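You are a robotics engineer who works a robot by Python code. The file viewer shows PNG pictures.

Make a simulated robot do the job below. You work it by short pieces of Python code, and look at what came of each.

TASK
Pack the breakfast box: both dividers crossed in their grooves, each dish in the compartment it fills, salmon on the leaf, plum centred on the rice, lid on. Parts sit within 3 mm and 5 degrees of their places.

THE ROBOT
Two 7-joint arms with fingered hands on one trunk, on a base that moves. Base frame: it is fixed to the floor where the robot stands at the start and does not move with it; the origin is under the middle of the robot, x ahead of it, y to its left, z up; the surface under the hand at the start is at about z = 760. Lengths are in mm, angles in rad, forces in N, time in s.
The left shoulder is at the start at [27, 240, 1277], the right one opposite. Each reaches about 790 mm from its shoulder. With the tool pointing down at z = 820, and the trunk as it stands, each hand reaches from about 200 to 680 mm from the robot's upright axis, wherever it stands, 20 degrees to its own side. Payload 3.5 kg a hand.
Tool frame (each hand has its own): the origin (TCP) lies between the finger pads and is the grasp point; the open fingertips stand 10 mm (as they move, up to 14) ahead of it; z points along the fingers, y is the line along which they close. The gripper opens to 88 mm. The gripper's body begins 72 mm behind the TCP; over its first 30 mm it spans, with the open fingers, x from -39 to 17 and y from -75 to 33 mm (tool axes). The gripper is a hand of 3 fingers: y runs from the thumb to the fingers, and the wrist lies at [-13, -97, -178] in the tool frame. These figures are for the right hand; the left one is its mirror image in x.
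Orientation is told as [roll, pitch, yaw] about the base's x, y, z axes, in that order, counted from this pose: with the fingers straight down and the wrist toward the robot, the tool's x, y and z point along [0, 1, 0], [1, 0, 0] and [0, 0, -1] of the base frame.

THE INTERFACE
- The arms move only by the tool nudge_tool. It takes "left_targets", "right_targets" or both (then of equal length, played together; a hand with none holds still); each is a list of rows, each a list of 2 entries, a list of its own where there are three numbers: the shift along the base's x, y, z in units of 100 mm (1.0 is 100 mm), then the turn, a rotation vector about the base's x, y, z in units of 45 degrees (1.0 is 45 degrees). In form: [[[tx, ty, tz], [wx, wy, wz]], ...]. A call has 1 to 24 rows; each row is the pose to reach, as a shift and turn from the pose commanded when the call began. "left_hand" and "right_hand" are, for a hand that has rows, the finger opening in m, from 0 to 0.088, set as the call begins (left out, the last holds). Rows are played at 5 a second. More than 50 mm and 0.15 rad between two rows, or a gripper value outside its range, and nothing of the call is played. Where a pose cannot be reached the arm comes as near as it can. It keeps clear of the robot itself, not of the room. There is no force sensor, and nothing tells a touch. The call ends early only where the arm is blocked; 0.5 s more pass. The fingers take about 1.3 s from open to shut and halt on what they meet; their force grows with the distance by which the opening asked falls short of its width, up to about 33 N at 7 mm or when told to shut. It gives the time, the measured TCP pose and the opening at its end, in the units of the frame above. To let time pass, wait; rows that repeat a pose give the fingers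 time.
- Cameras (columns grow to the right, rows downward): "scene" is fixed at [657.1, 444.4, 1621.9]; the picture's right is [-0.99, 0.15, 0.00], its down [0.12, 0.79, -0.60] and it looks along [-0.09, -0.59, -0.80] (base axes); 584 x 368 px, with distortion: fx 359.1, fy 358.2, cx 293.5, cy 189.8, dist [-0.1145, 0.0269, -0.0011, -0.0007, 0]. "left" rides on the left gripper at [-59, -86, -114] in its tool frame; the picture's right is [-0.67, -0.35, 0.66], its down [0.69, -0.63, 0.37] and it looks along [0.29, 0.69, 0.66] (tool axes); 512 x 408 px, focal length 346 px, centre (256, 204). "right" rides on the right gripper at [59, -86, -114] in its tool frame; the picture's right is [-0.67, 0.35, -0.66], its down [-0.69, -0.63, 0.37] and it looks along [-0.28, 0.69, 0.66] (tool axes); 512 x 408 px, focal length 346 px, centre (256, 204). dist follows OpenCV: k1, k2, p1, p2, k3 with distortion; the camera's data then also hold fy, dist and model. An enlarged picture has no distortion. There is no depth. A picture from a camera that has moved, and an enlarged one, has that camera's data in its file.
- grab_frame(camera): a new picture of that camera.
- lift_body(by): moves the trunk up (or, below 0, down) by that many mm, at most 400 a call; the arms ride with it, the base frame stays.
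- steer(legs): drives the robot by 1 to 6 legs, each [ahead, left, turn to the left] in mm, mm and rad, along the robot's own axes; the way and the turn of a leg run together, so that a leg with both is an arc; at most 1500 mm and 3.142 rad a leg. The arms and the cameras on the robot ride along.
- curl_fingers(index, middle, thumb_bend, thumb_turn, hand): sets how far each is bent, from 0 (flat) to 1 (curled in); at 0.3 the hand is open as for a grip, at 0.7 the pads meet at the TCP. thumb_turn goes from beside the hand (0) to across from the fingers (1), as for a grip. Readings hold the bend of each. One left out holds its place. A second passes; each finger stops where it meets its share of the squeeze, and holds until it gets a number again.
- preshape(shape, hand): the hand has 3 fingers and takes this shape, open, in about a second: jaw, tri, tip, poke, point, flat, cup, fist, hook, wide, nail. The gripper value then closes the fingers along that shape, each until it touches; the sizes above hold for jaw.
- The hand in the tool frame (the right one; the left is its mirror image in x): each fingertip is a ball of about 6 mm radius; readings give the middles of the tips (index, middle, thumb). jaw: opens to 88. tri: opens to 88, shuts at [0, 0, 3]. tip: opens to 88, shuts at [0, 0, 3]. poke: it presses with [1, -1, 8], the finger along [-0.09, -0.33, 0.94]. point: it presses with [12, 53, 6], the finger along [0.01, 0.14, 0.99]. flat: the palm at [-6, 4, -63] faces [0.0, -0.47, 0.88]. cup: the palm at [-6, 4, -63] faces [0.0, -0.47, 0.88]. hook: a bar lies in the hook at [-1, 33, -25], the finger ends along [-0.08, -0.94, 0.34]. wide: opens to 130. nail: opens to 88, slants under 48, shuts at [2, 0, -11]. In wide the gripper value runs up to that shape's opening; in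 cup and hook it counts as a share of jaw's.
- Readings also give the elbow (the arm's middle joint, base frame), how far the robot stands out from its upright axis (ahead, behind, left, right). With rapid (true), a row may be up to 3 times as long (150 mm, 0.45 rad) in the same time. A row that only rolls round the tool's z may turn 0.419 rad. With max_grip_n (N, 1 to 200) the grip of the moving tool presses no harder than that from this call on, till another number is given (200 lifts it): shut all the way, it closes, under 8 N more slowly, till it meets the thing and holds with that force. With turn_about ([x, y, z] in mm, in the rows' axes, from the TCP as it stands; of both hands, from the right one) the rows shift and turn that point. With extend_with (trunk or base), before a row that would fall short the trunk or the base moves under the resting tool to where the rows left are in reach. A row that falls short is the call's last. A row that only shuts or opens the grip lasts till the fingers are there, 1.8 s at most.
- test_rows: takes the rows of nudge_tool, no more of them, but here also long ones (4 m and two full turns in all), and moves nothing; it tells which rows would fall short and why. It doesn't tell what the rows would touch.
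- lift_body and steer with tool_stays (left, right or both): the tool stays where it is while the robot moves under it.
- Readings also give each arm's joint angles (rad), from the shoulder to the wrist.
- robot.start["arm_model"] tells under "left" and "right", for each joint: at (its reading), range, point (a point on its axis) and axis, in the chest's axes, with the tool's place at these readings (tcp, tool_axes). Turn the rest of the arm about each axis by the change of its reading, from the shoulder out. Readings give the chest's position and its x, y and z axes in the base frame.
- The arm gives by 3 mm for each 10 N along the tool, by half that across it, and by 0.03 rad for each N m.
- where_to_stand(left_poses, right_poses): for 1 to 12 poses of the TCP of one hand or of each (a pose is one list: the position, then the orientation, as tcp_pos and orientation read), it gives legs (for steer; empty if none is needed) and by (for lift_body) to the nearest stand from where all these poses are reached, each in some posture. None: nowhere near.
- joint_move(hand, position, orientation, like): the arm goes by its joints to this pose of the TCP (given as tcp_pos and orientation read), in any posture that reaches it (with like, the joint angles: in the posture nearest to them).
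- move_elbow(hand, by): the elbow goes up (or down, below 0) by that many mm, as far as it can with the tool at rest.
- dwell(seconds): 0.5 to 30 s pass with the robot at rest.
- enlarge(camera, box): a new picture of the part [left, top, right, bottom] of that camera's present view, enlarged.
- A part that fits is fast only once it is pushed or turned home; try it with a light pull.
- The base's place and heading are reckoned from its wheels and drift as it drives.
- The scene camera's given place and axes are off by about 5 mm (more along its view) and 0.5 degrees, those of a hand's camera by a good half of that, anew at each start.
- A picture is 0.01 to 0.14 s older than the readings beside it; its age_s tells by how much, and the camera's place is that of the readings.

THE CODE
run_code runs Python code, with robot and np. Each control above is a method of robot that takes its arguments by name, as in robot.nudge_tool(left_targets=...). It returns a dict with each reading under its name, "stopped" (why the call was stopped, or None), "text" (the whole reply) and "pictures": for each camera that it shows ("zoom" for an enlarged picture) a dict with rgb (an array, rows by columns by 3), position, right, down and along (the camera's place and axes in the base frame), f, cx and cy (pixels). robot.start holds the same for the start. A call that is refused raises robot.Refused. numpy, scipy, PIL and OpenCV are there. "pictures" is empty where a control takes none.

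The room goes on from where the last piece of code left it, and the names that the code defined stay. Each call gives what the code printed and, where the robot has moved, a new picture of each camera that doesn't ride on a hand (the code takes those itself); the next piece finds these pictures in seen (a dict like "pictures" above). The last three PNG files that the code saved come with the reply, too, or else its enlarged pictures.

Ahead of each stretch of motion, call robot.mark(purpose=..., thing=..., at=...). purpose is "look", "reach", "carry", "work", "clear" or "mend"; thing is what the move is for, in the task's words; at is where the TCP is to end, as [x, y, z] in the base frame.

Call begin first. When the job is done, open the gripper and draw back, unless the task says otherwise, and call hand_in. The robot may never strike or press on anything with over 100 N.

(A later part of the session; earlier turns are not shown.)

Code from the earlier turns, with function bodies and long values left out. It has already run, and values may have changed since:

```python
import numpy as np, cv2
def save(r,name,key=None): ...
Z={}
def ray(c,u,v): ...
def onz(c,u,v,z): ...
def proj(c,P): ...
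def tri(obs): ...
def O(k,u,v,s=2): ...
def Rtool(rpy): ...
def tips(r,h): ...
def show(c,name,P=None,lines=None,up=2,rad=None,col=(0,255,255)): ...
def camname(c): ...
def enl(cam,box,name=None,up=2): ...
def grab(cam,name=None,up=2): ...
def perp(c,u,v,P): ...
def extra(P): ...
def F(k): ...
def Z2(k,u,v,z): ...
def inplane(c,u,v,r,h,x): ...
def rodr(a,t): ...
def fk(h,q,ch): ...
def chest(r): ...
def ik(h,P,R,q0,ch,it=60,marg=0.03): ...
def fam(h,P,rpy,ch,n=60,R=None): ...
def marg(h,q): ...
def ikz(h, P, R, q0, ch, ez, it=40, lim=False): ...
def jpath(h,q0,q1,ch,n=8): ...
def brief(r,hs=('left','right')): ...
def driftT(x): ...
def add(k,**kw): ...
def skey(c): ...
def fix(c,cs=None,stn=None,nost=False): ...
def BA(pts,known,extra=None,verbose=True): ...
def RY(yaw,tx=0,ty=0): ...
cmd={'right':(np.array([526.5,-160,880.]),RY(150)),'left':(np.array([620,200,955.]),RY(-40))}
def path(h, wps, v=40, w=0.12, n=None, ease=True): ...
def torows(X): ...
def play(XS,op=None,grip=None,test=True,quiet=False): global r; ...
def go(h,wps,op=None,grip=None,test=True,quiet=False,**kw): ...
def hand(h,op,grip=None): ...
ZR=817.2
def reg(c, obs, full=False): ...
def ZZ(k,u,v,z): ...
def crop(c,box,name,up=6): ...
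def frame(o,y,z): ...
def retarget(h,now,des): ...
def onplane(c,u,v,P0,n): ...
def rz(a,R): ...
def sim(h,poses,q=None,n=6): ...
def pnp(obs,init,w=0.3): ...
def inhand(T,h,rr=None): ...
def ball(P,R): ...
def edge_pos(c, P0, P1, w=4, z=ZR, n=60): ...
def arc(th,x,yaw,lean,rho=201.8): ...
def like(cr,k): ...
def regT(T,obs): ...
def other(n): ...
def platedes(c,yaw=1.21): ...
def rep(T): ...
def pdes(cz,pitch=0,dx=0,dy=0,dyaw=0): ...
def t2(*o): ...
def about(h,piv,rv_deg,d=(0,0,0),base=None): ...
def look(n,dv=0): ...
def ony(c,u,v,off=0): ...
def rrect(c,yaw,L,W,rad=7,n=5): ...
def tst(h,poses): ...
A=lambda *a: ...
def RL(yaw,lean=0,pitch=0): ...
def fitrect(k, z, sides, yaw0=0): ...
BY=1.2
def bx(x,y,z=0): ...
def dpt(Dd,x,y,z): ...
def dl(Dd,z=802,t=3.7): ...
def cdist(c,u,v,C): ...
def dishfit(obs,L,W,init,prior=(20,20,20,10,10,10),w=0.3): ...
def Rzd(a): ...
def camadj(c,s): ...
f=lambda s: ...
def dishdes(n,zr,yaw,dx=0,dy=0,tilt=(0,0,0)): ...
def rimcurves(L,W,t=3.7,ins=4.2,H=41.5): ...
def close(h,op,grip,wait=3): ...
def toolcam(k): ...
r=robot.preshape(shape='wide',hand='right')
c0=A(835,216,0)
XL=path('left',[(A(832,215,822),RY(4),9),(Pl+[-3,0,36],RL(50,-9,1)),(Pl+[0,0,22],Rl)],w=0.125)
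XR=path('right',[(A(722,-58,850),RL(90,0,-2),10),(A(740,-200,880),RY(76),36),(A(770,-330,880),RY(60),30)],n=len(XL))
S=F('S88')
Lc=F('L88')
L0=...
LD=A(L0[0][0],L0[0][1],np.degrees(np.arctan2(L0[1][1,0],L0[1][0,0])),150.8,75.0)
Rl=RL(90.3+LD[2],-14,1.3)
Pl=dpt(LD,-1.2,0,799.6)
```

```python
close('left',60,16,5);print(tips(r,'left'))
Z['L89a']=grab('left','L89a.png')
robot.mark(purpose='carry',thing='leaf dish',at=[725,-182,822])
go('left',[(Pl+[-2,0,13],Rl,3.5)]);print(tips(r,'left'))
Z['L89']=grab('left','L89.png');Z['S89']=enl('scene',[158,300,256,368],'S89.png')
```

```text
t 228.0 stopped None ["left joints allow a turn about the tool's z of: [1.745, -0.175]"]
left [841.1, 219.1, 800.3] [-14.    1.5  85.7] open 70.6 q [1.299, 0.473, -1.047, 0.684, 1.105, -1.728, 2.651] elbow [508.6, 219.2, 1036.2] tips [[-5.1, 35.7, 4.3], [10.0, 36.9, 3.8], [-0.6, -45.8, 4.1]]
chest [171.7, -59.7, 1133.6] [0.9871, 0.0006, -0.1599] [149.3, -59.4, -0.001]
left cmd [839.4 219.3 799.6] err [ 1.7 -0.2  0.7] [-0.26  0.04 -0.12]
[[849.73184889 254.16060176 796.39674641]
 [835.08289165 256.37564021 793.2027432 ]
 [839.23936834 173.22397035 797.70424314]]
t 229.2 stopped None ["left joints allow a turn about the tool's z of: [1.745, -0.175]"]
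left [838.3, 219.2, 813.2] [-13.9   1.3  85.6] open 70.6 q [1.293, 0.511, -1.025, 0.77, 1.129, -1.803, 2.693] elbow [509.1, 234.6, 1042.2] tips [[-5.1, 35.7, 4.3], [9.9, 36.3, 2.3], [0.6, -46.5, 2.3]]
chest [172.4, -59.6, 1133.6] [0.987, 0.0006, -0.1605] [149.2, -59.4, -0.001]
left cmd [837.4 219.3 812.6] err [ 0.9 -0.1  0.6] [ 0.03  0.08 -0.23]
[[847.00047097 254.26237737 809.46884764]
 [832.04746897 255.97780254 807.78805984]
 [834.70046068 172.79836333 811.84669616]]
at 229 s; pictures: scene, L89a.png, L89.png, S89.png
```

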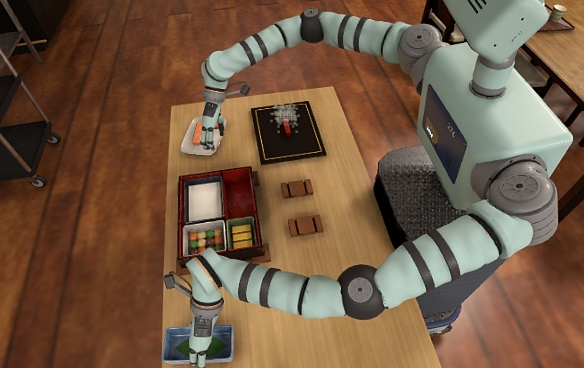

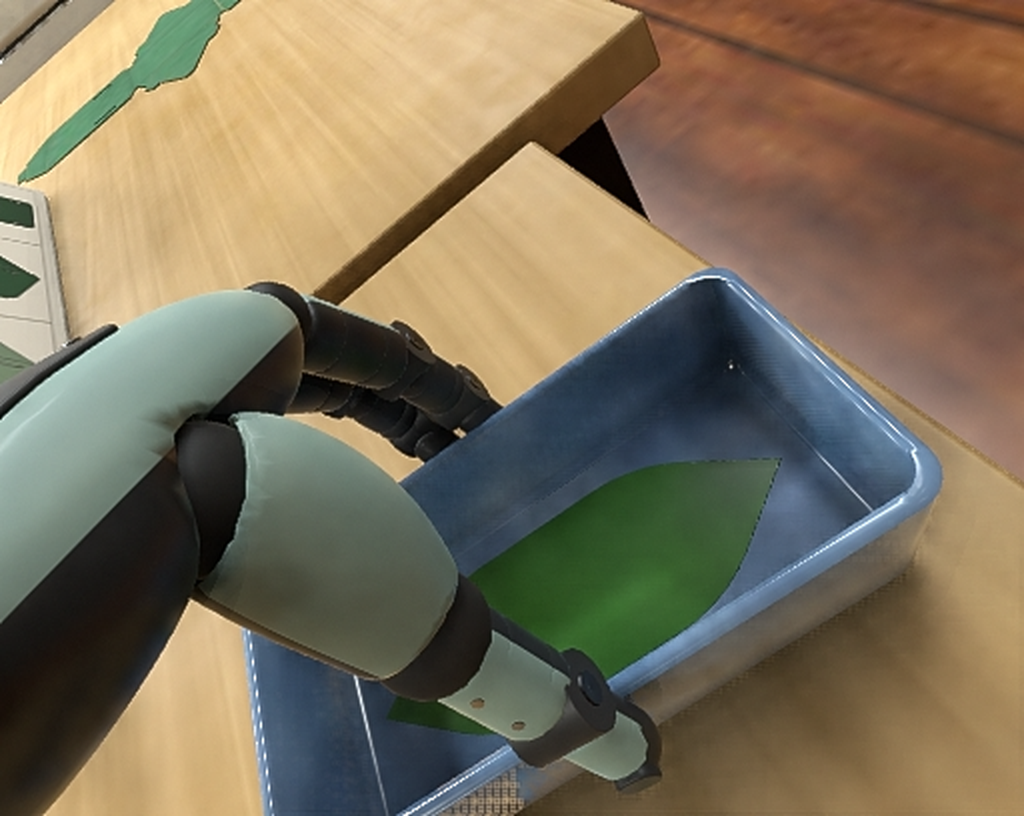

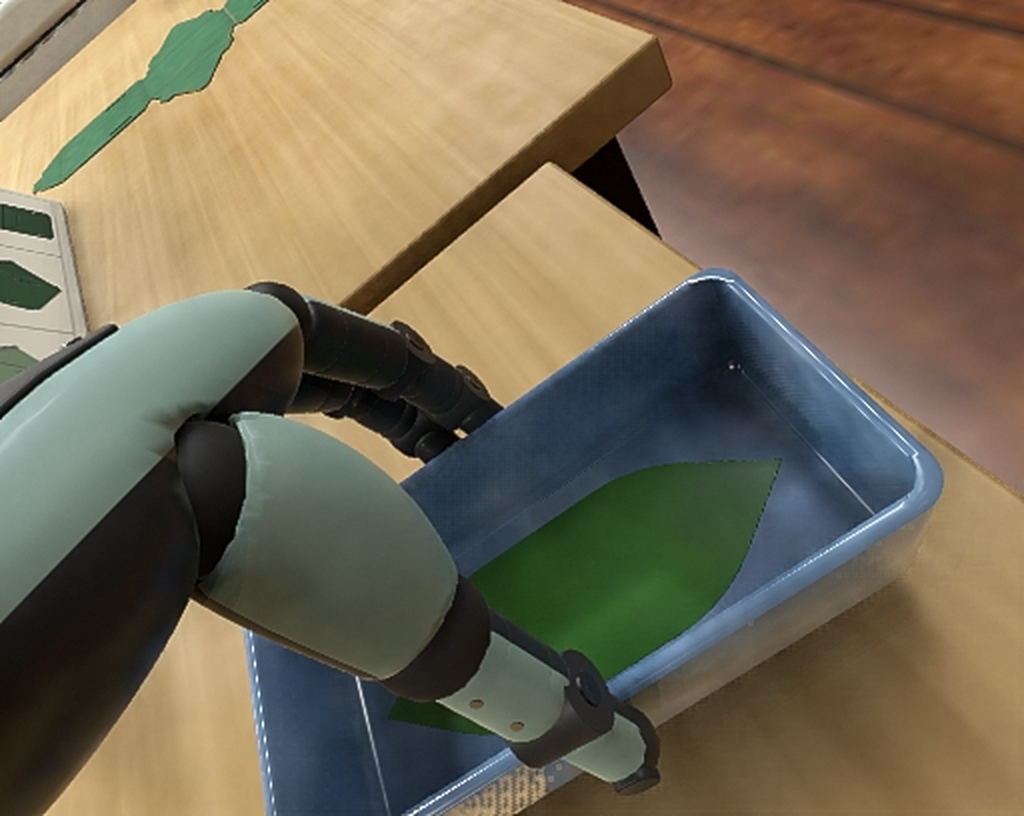

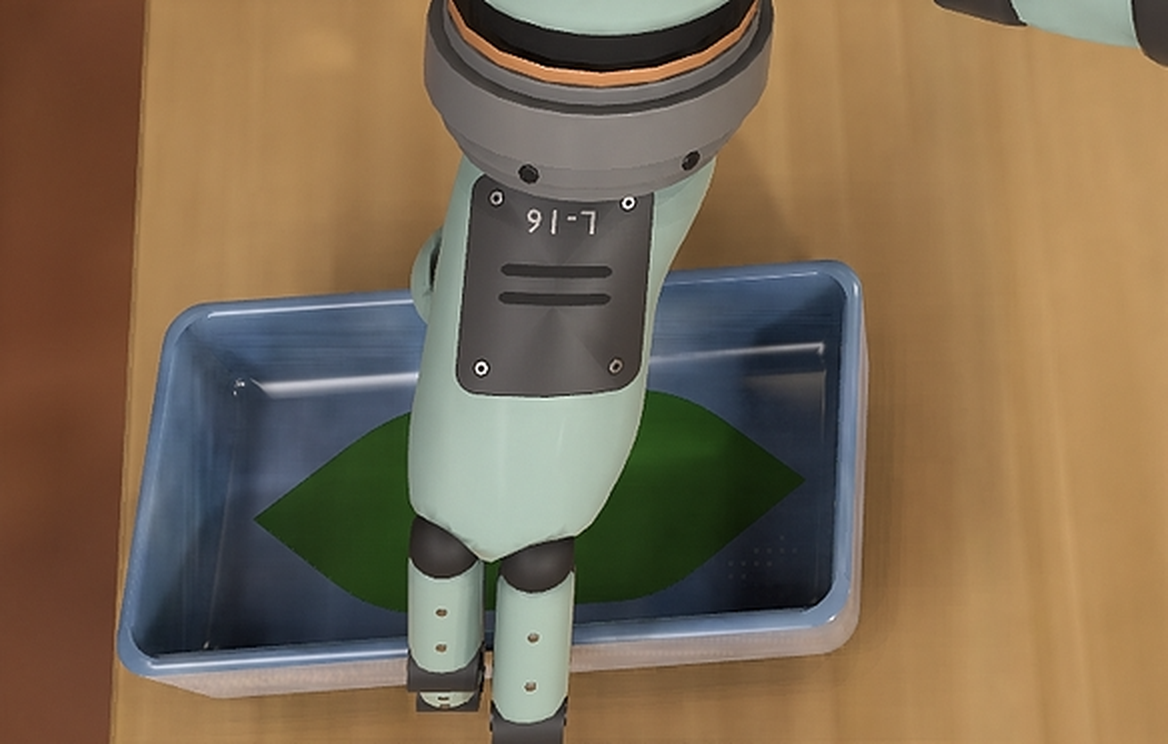

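```python
S=F('S89');Lc=F('L89')
L1=dishfit([(S,'o',[(210,303),(405,288),(680,271),(820,260),(163,345),(120,625),(170,674),(400,658),(600,644),(810,629),(863,300),(852,590)]),(S,'i',[(170,652),(810,608)]),(Lc,'o',[(410,477),(695,274),(738,275),(932,455),(918,517),(640,700),(246,640),(267,810)])],150.8,75.0,(A(838,216,815),Rzd(-4.3)),prior=(40,40,2,2,2,20))
print('tips in dish frame',((tips(r,'left')-L1[0])@L1[1]).round(1))
CP=dict(leaf=bx(-59.2,-51.3),rice=bx(41.3,-51.3),veg=bx(41.3,79.3),egg=bx(-59.2,79.3))
H=retarget('left',L1,dishdes('leaf',866,BY-90));print(H[0])
pl=[(A(826,195,850),RL(80,-14,1.3),16),(A(785,70,878),RL(50,-14,1.3),32),(H[0]+[6,45,10],rz(8,H[1]),30),(H[0],H[1],14)]
sim('left',[p[:2] for p in pl])
go('left',pl,w=0.10);print(tips(r,'left'))
Z['S90']=enl('scene',[195,150,295,230],'S90.png');Z['L90']=grab('left','L90.png');Z['R90']=enl('right',[0,0,280,223],'R90.png')
```

```text
dish [837.6 216.  813.9] rpy [ 1.37  0.78 -5.32] res 2.29 0.88
tips in dish frame [[  5.9  38.9  -5.3]
 [ -9.1  39.1  -7.2]
 [  1.2 -43.3  -1. ]]
[ 728.93919675 -181.57100765  864.58409848]
left [826. 195. 850.] q [ 1.28  0.59 -0.99  1.02  1.2  -1.96  2.75] e 0.0 elbow [ 508.  257. 1047.] minz 1041 marg 0.25
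left [785.  70. 878.] q [ 1.28  0.6  -1.03  1.43  1.21 -1.95  2.57] e 0.0 elbow [ 506.  261. 1045.] minz 1044 marg 0.43
left [ 735. -137.  875.] q [ 1.38  0.3  -1.11  1.33  1.09 -1.58  2.03] e 0.0 elbow [ 518.  166. 1043.] minz 1041 marg 0.7
left [ 729. -182.  865.] q [ 1.41  0.19 -1.13  1.2   1.07 -1.44  1.86] e 0.001 elbow [ 515.  132. 1044.] minz 1043 marg 0.6
t 233.5 stopped None ["left joints allow a turn about the tool's z of: [1.745, -0.873]"]
left [728.3, -181.8, 864.3] [-14.7   2.9   2.3] open 70.1 q [1.412, 0.208, -1.143, 1.218, 1.079, -1.438, 1.878] elbow [511.4, 135.0, 1049.0] tips [[-5.1, 35.7, 4.3], [9.2, 35.5, 3.6], [0.6, -45.8, 2.0]]
chest [172.9, -61.0, 1134.3] [0.9871, 0.0008, -0.1602] [149.2, -59.4, -0.001]
left cmd [ 728.9 -181.6  864.6] err [-0.6 -0.2 -0.3] [0.02 0.2  0.01]
[[ 764.0294525  -186.36481404  859.65686561]
 [ 763.10798963 -172.3825636   856.71279041]
 [ 682.48852105 -183.60732964  864.50483206]]
at 233 s; pictures: scene, S90.png, L90.png, R90.png
```

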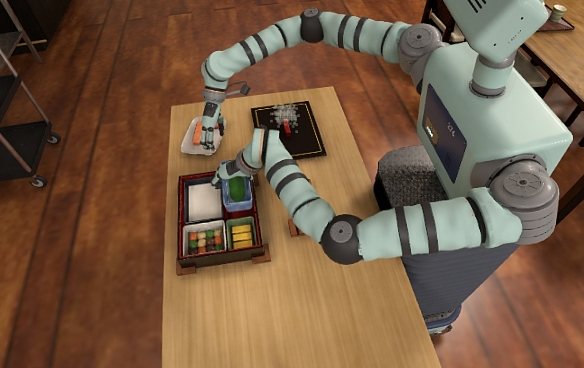

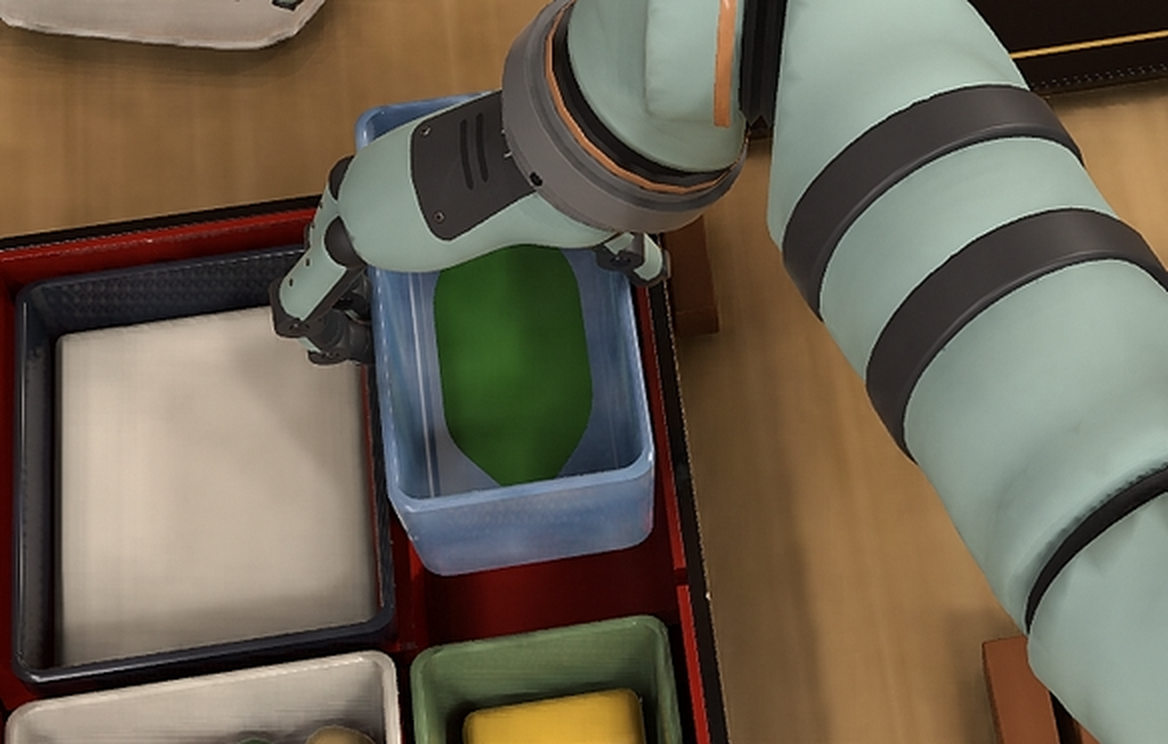

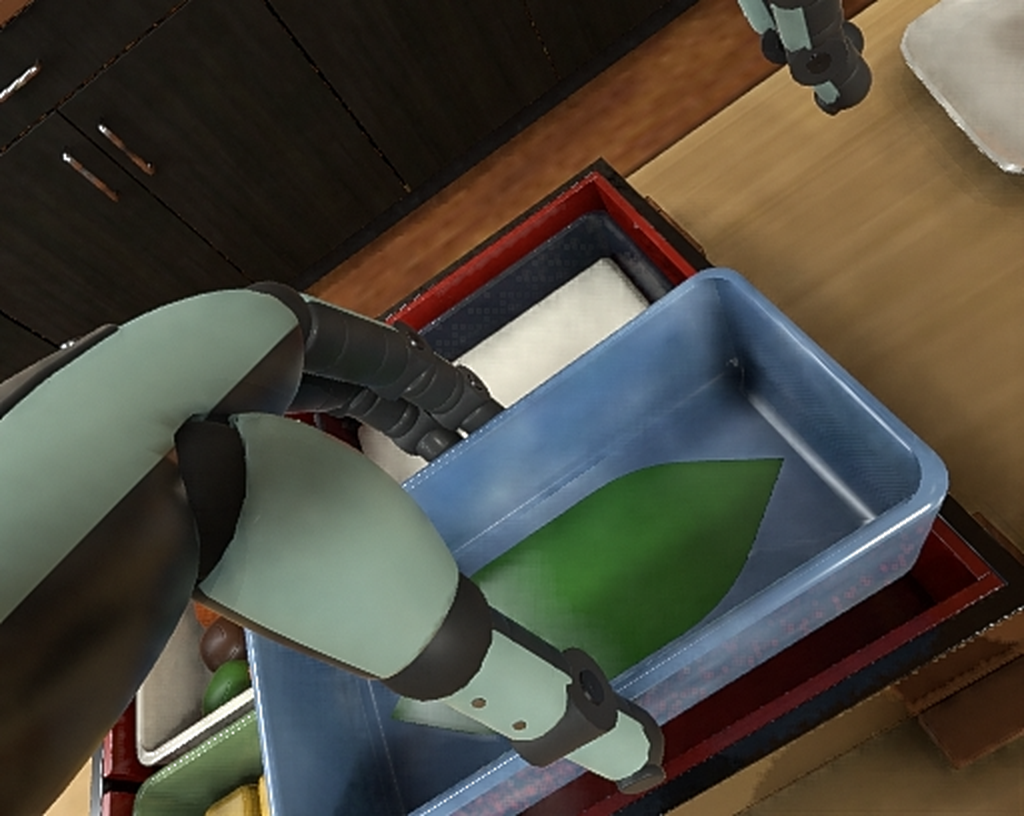

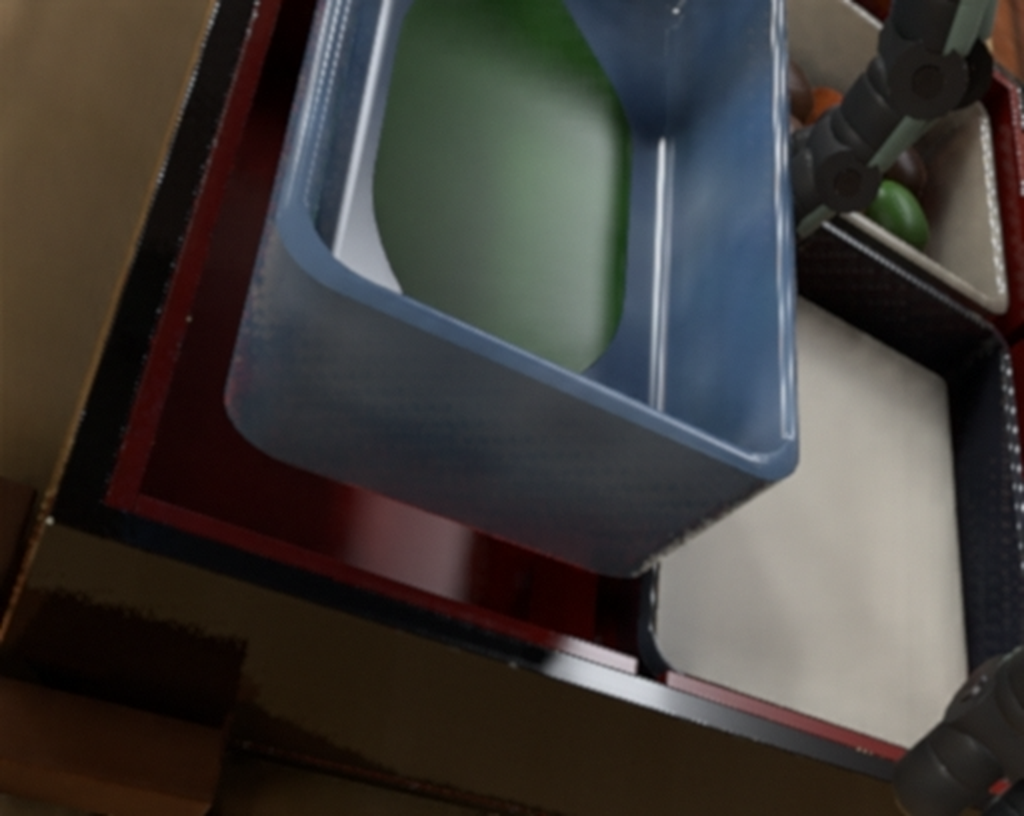

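```python
S=F('S90')
print('L',ZZ('L90',596,183,ZR),ZZ('L90',601,157,ZR),ZZ('L90',985,578,ZR),'R',ZZ('R90',138,494,ZR),ZZ('R90',48,520,ZR))
print('want',bx(98.35,-128.35),bx(106.9,-136.7),bx(-98.35,-128.35),bx(-106.9,-136.7))
Lc=reg(Z['L90'],[(596,183,bx(98.35,-128.35,ZR)),(601,157,bx(106.9,-136.7,ZR)),(985,578,bx(-98.35,-128.35,ZR))])
Rc=reg(Z['R90'],[(138,494,bx(-98.35,-128.35,ZR)),(48,520,bx(-106.9,-136.7,ZR))])
oS=[(S,'o',[(385,105),(470,94),(356,135),(374,340),(388,485),(425,512),(625,480),(653,440),(632,290)]),(S,'i',[(425,498),(620,468),(640,440),(400,480)]),(S,'b',[(455,575),(625,547)])]
oL=[(Lc,'o',[(410,477),(695,274),(738,275),(936,456),(922,520),(640,700),(247,640),(271,810)])]
oR=[(Rc,'o',[(278,205),(316,10),(325,285),(745,472),(798,440),(784,10)]),(Rc,'i',[(345,263),(735,447)]),(Rc,'b',[(270,457),(600,572)])]
L2=dishfit(oS+oL+oR,150.8,75.0,dishdes('leaf',866,BY-90),prior=(40,40,5,3,3,20))
L2s=dishfit(oS,150.8,75.0,dishdes('leaf',L2[0][2],BY-90),prior=(40,40,.5,2,2,20));print(CP['leaf'])
print('tips in dish frame',((tips(r,'left')-L2[0])@L2[1]).round(1))
```

```text
L [ 882.1939448  -254.07124436  817.2       ] [ 894.7236892  -262.65865435  817.2       ] [ 687.29126877 -259.85486729  817.2       ] R [ 687.61103044 -259.72144431  817.2       ] [ 679.12394118 -268.27484188  817.2       ]
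want [ 884.81638981 -255.86216373    0.        ] [ 893.53938386 -264.03127475    0.        ] [ 688.15952937 -259.98153772    0.        ] [ 679.78627373 -268.50876412    0.        ]
reg [ 1.1 -0.7 -0.1  0.6 -0.3 -5.7] [1.11, 1.09, 0.2]
reg [ 0.5 -0.1 -0.1 -0.1 -0.4 -0.1] [0.03, 0.06]
dish [ 724.4 -180.5  867.1] rpy [  0.43  -0.5  -88.04] res 1.19 0.54
dish [ 724.4 -180.9  867. ] rpy [  0.11  -0.76 -88.09] res 0.92 0.37
[ 725.68732968 -182.12854032    0.        ]
tips in dish frame [[  7.1  39.4  -7.8]
 [ -6.9  38.9 -10.6]
 [  1.6 -42.   -2.3]]
at 233 s; pictures: none, as the robot has not moved
```

```python
Vn=(A(724.4,-180.7,867),L2[1])
W=[retarget('left',Vn,dishdes('leaf',z,BY-90,dx=dx,tilt=(0,t,0))) for z,dx,t in [(852,0,0),(838,0.2,1),(825.3,0.4,2)]]
print([w[0].round(1) for w in W])
go('left',[(w[0],w[1],6) for w in W],w=0.04);print(tips(r,'left'))
Z['S91']=enl('scene',[195,155,295,235],'S91.png');Z['L91']=grab('left','L91.png');Z['R91']=enl('right',[0,0,280,223],'R91.png')
```

```text
[array([ 730.2, -183. ,  849.5]), array([ 730.4, -183. ,  835.5]), array([ 730.5, -183. ,  822.7])]
t 235.5 stopped None ["left joints allow a turn about the tool's z of: [1.396, -0.698]"]
left [730.7, -184.1, 824.3] [-14.1   4.6   1.7] open 70.1 q [1.372, 0.15, -1.166, 1.087, 1.04, -1.332, 1.785] elbow [506.2, 121.9, 1030.7] tips [[-4.7, 34.8, 4.0], [9.2, 35.5, 3.6], [-0.8, -47.1, 1.9]]
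chest [171.0, -61.4, 1134.6] [0.9873, 0.0007, -0.159] [149.2, -59.4, -0.001]
left cmd [ 730.5 -183.   822.7] err [ 0.2 -1.1  1.6] [ 0.12 -0.45  0.11]
[[ 765.31505335 -188.59633586  818.75824529]
 [ 765.36274994 -175.00985063  815.71437532]
 [ 683.6794236  -186.75021369  826.46835473]]
at 236 s; pictures: scene, S91.png, L91.png, R91.png
```

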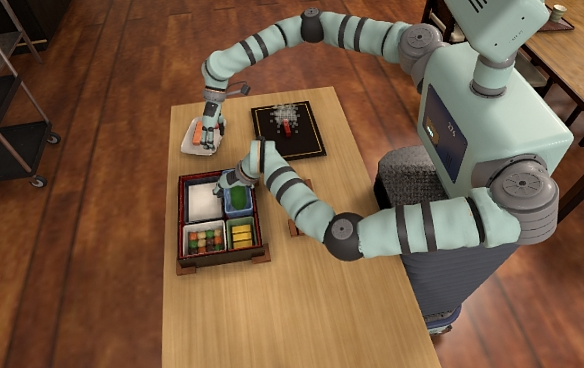

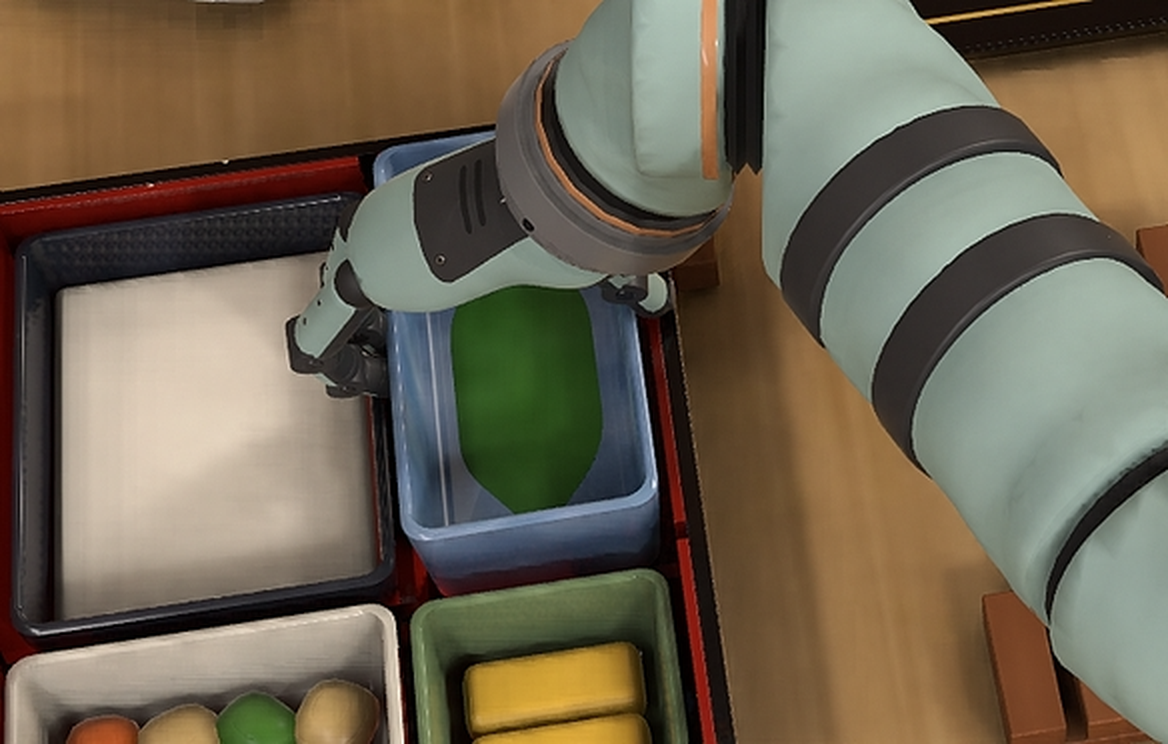

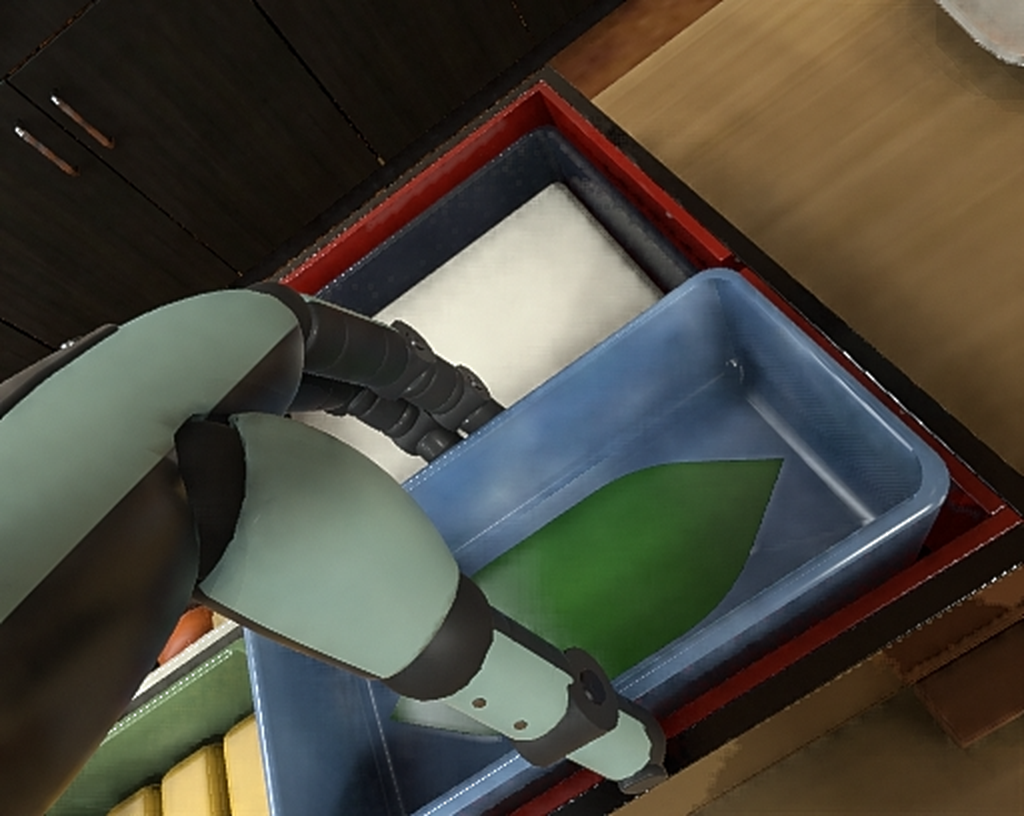

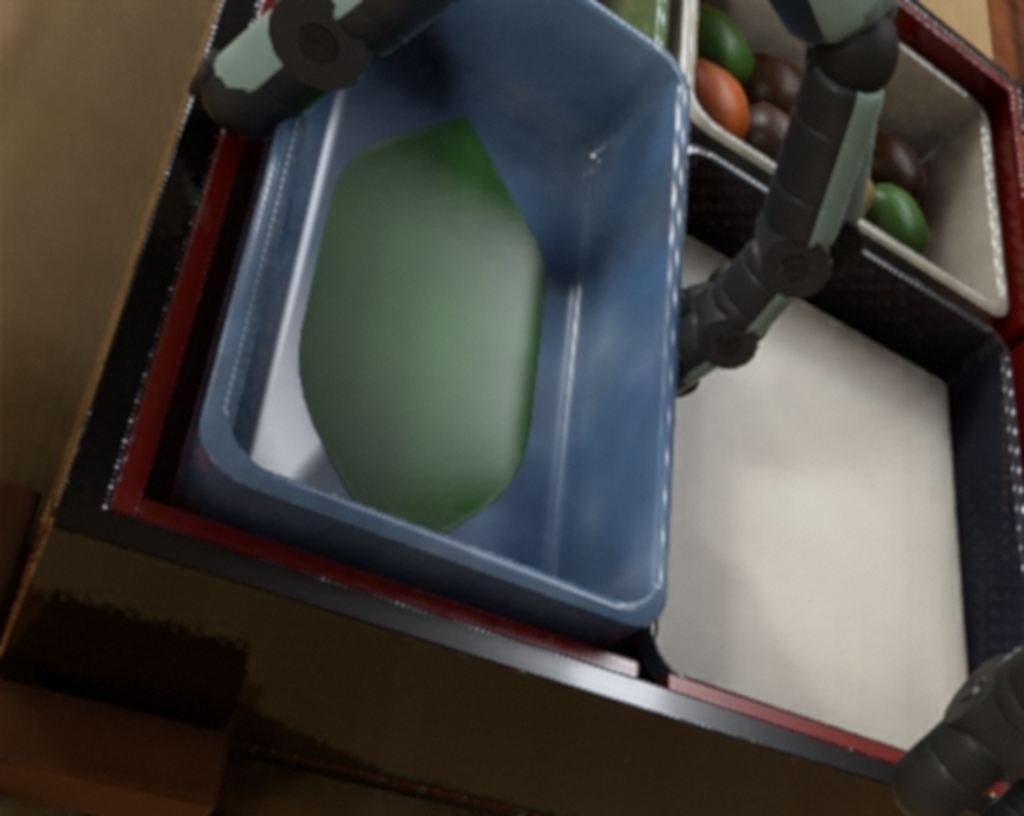

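```python
robot.mark(purpose='clear',thing='leaf dish',at=[735,-175,855])
P0,R0=cmd['left']
go('left',[(P0+[0,0.8,2.5],R0,0.9)],op=86,quiet=True)
Z['S92']=enl('scene',[172,160,272,262],'S92.png');Z['L92']=grab('left','L92.png');Z['R92']=enl('right',[0,0,310,247],'R92.png');brief(r,['left'])
```

```text
t 237.4 stopped None ["left joints allow a turn about the tool's z of: [1.396, -0.698]"]
left [727.3, -183.9, 827.1] [-14.    5.2   1.8] open 85.6 q [1.375, 0.148, -1.161, 1.087, 1.058, -1.344, 1.784] elbow [506.0, 121.3, 1032.2] tips [[-5.5, 47.4, 2.6], [8.7, 45.1, 4.5], [0.8, -49.5, 1.9]]
chest [169.9, -61.7, 1133.6] [0.9876, 0.0007, -0.157] [149.2, -59.4, -0.001]
at 237 s; pictures: scene, S92.png, L92.png, R92.png
```

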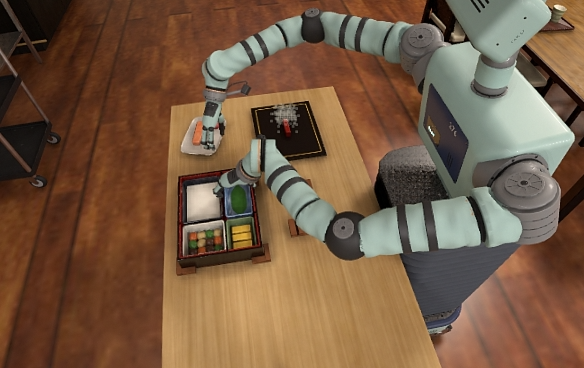

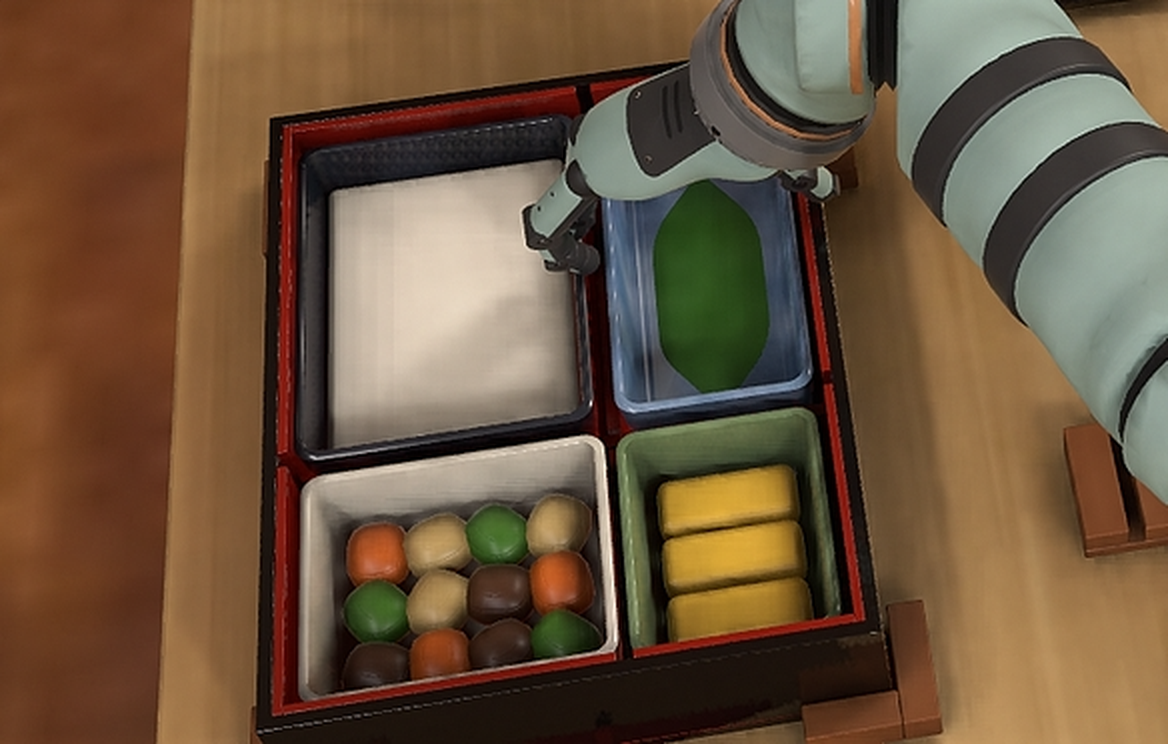

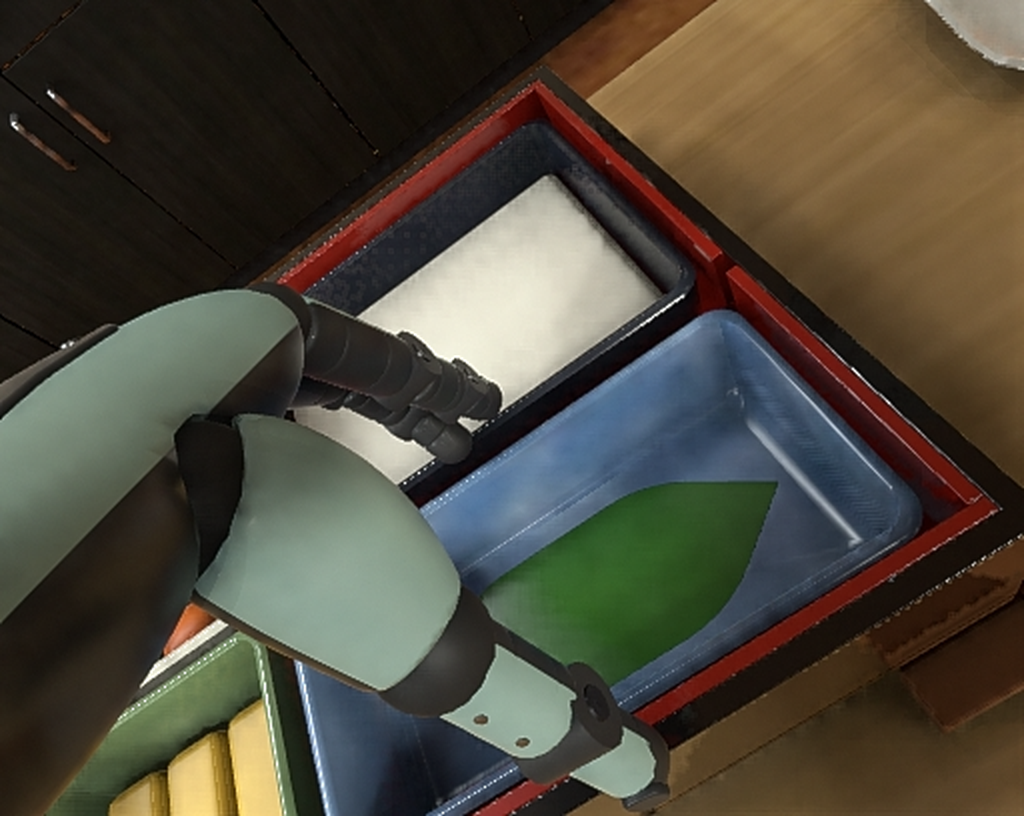

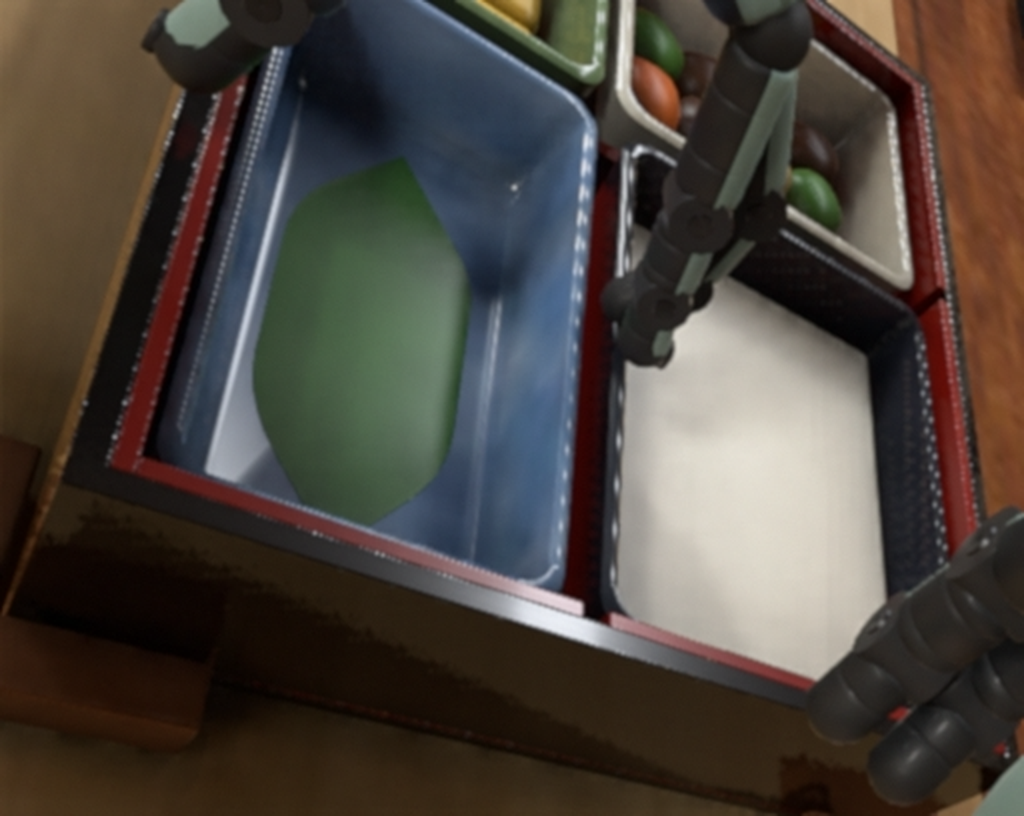

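```python
robot.mark(purpose='clear',thing='leaf dish',at=[720,130,925])
P0,R0=cmd['left']
go('left',[(P0+[-2,2,28],RL(1,-12,3),10),(A(724,-40,905),RL(-25,-4,0),42),(A(720,130,925),RY(-60),42)],w=0.125)
Z['S93']=enl('scene',[170,162,270,262],'S93.png');Z['L93']=grab('left','L93.png');Z['R93']=enl('right',[0,0,310,247],'R93.png')
```

```text
t 240.7 stopped None ["left joints allow a turn about the tool's z of: [1.396, -2.094]"]
left [720.0, 127.7, 924.1] [ -0.1  -0.1 -60. ] open 86.6 q [1.161, 1.059, -0.871, 1.576, 1.969, -1.229, -0.059] elbow [441.9, 384.6, 1087.6] tips [[-5.0, 46.0, 3.1], [8.9, 49.1, 2.7], [-0.2, -48.9, 1.5]]
chest [172.7, -61.0, 1133.5] [0.9871, 0.0006, -0.1602] [149.2, -59.4, -0.001]
left cmd [720. 130. 925.] err [ 0.  -2.3 -0.9] [-0.11  0.07  0.01]
at 241 s; pictures: scene, S93.png, L93.png, R93.png
```

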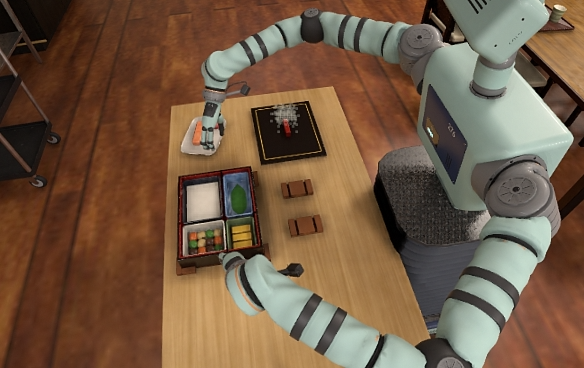

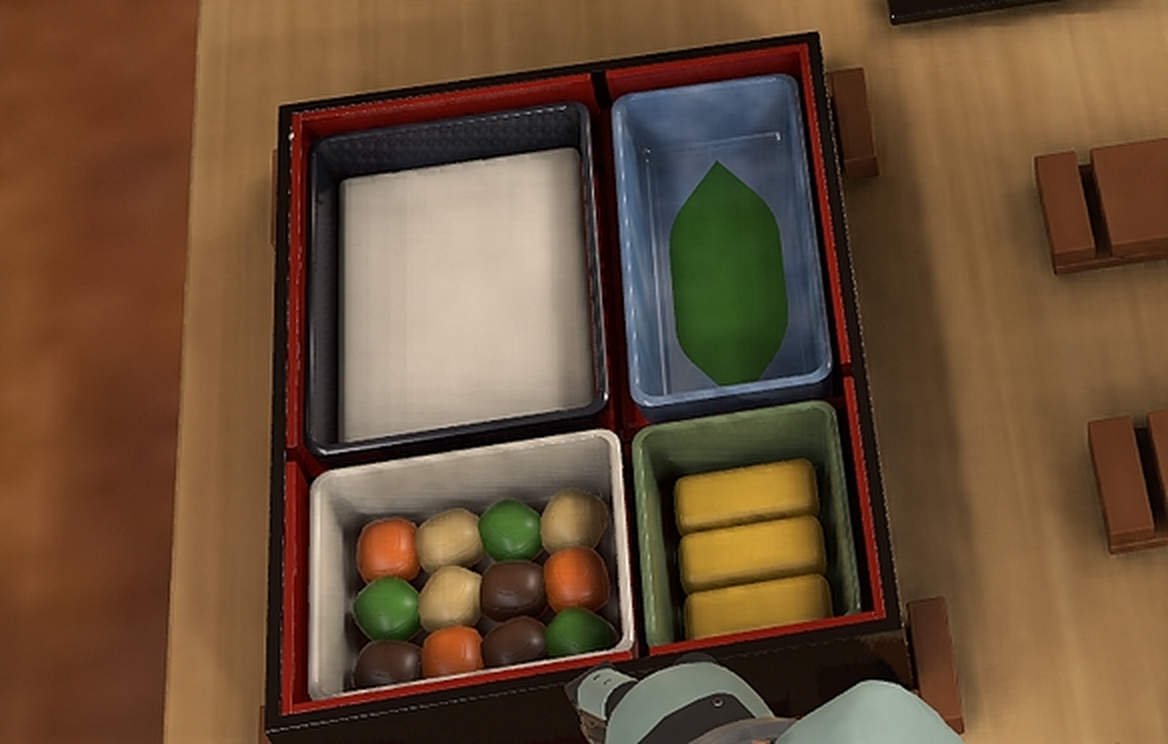

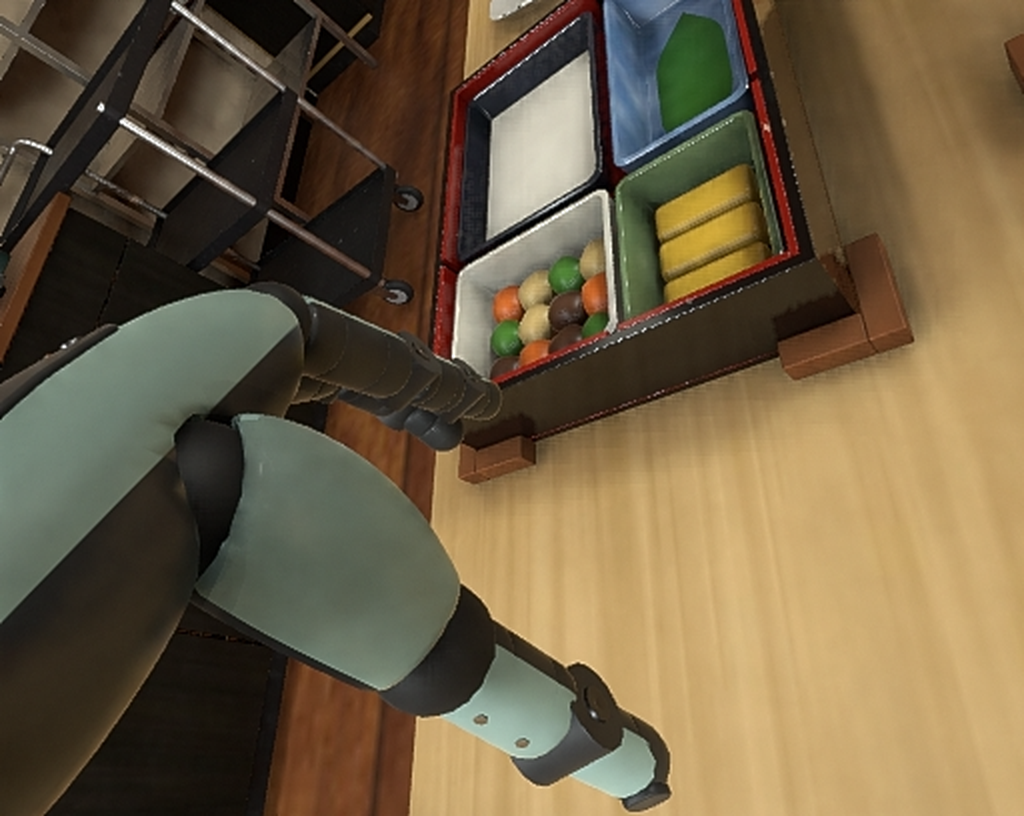

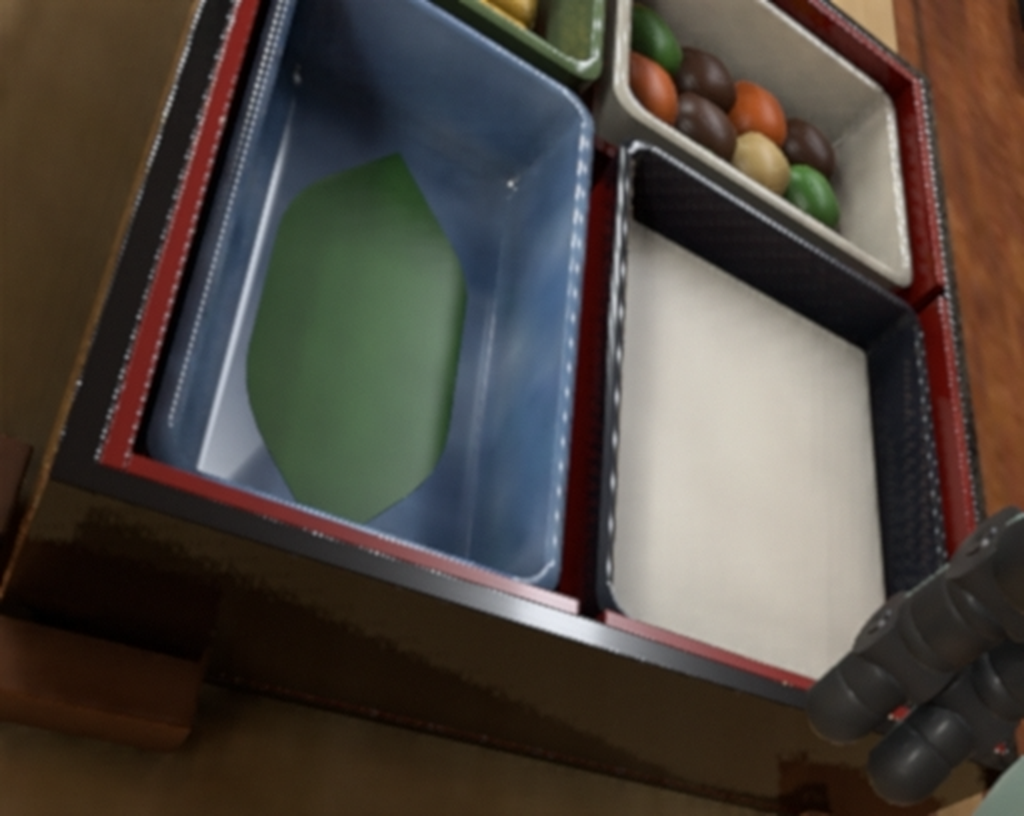

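```python
Z['S94a']=enl('scene',[170,163,266,224],'S94a.png');Z['S94b']=enl('scene',[172,205,268,266],'S94b.png');Z['L94']=enl('left',[210,0,420,200],'L94.png')
```

```text
at 241 s; pictures: S94a.png, S94b.png, L94.png
```

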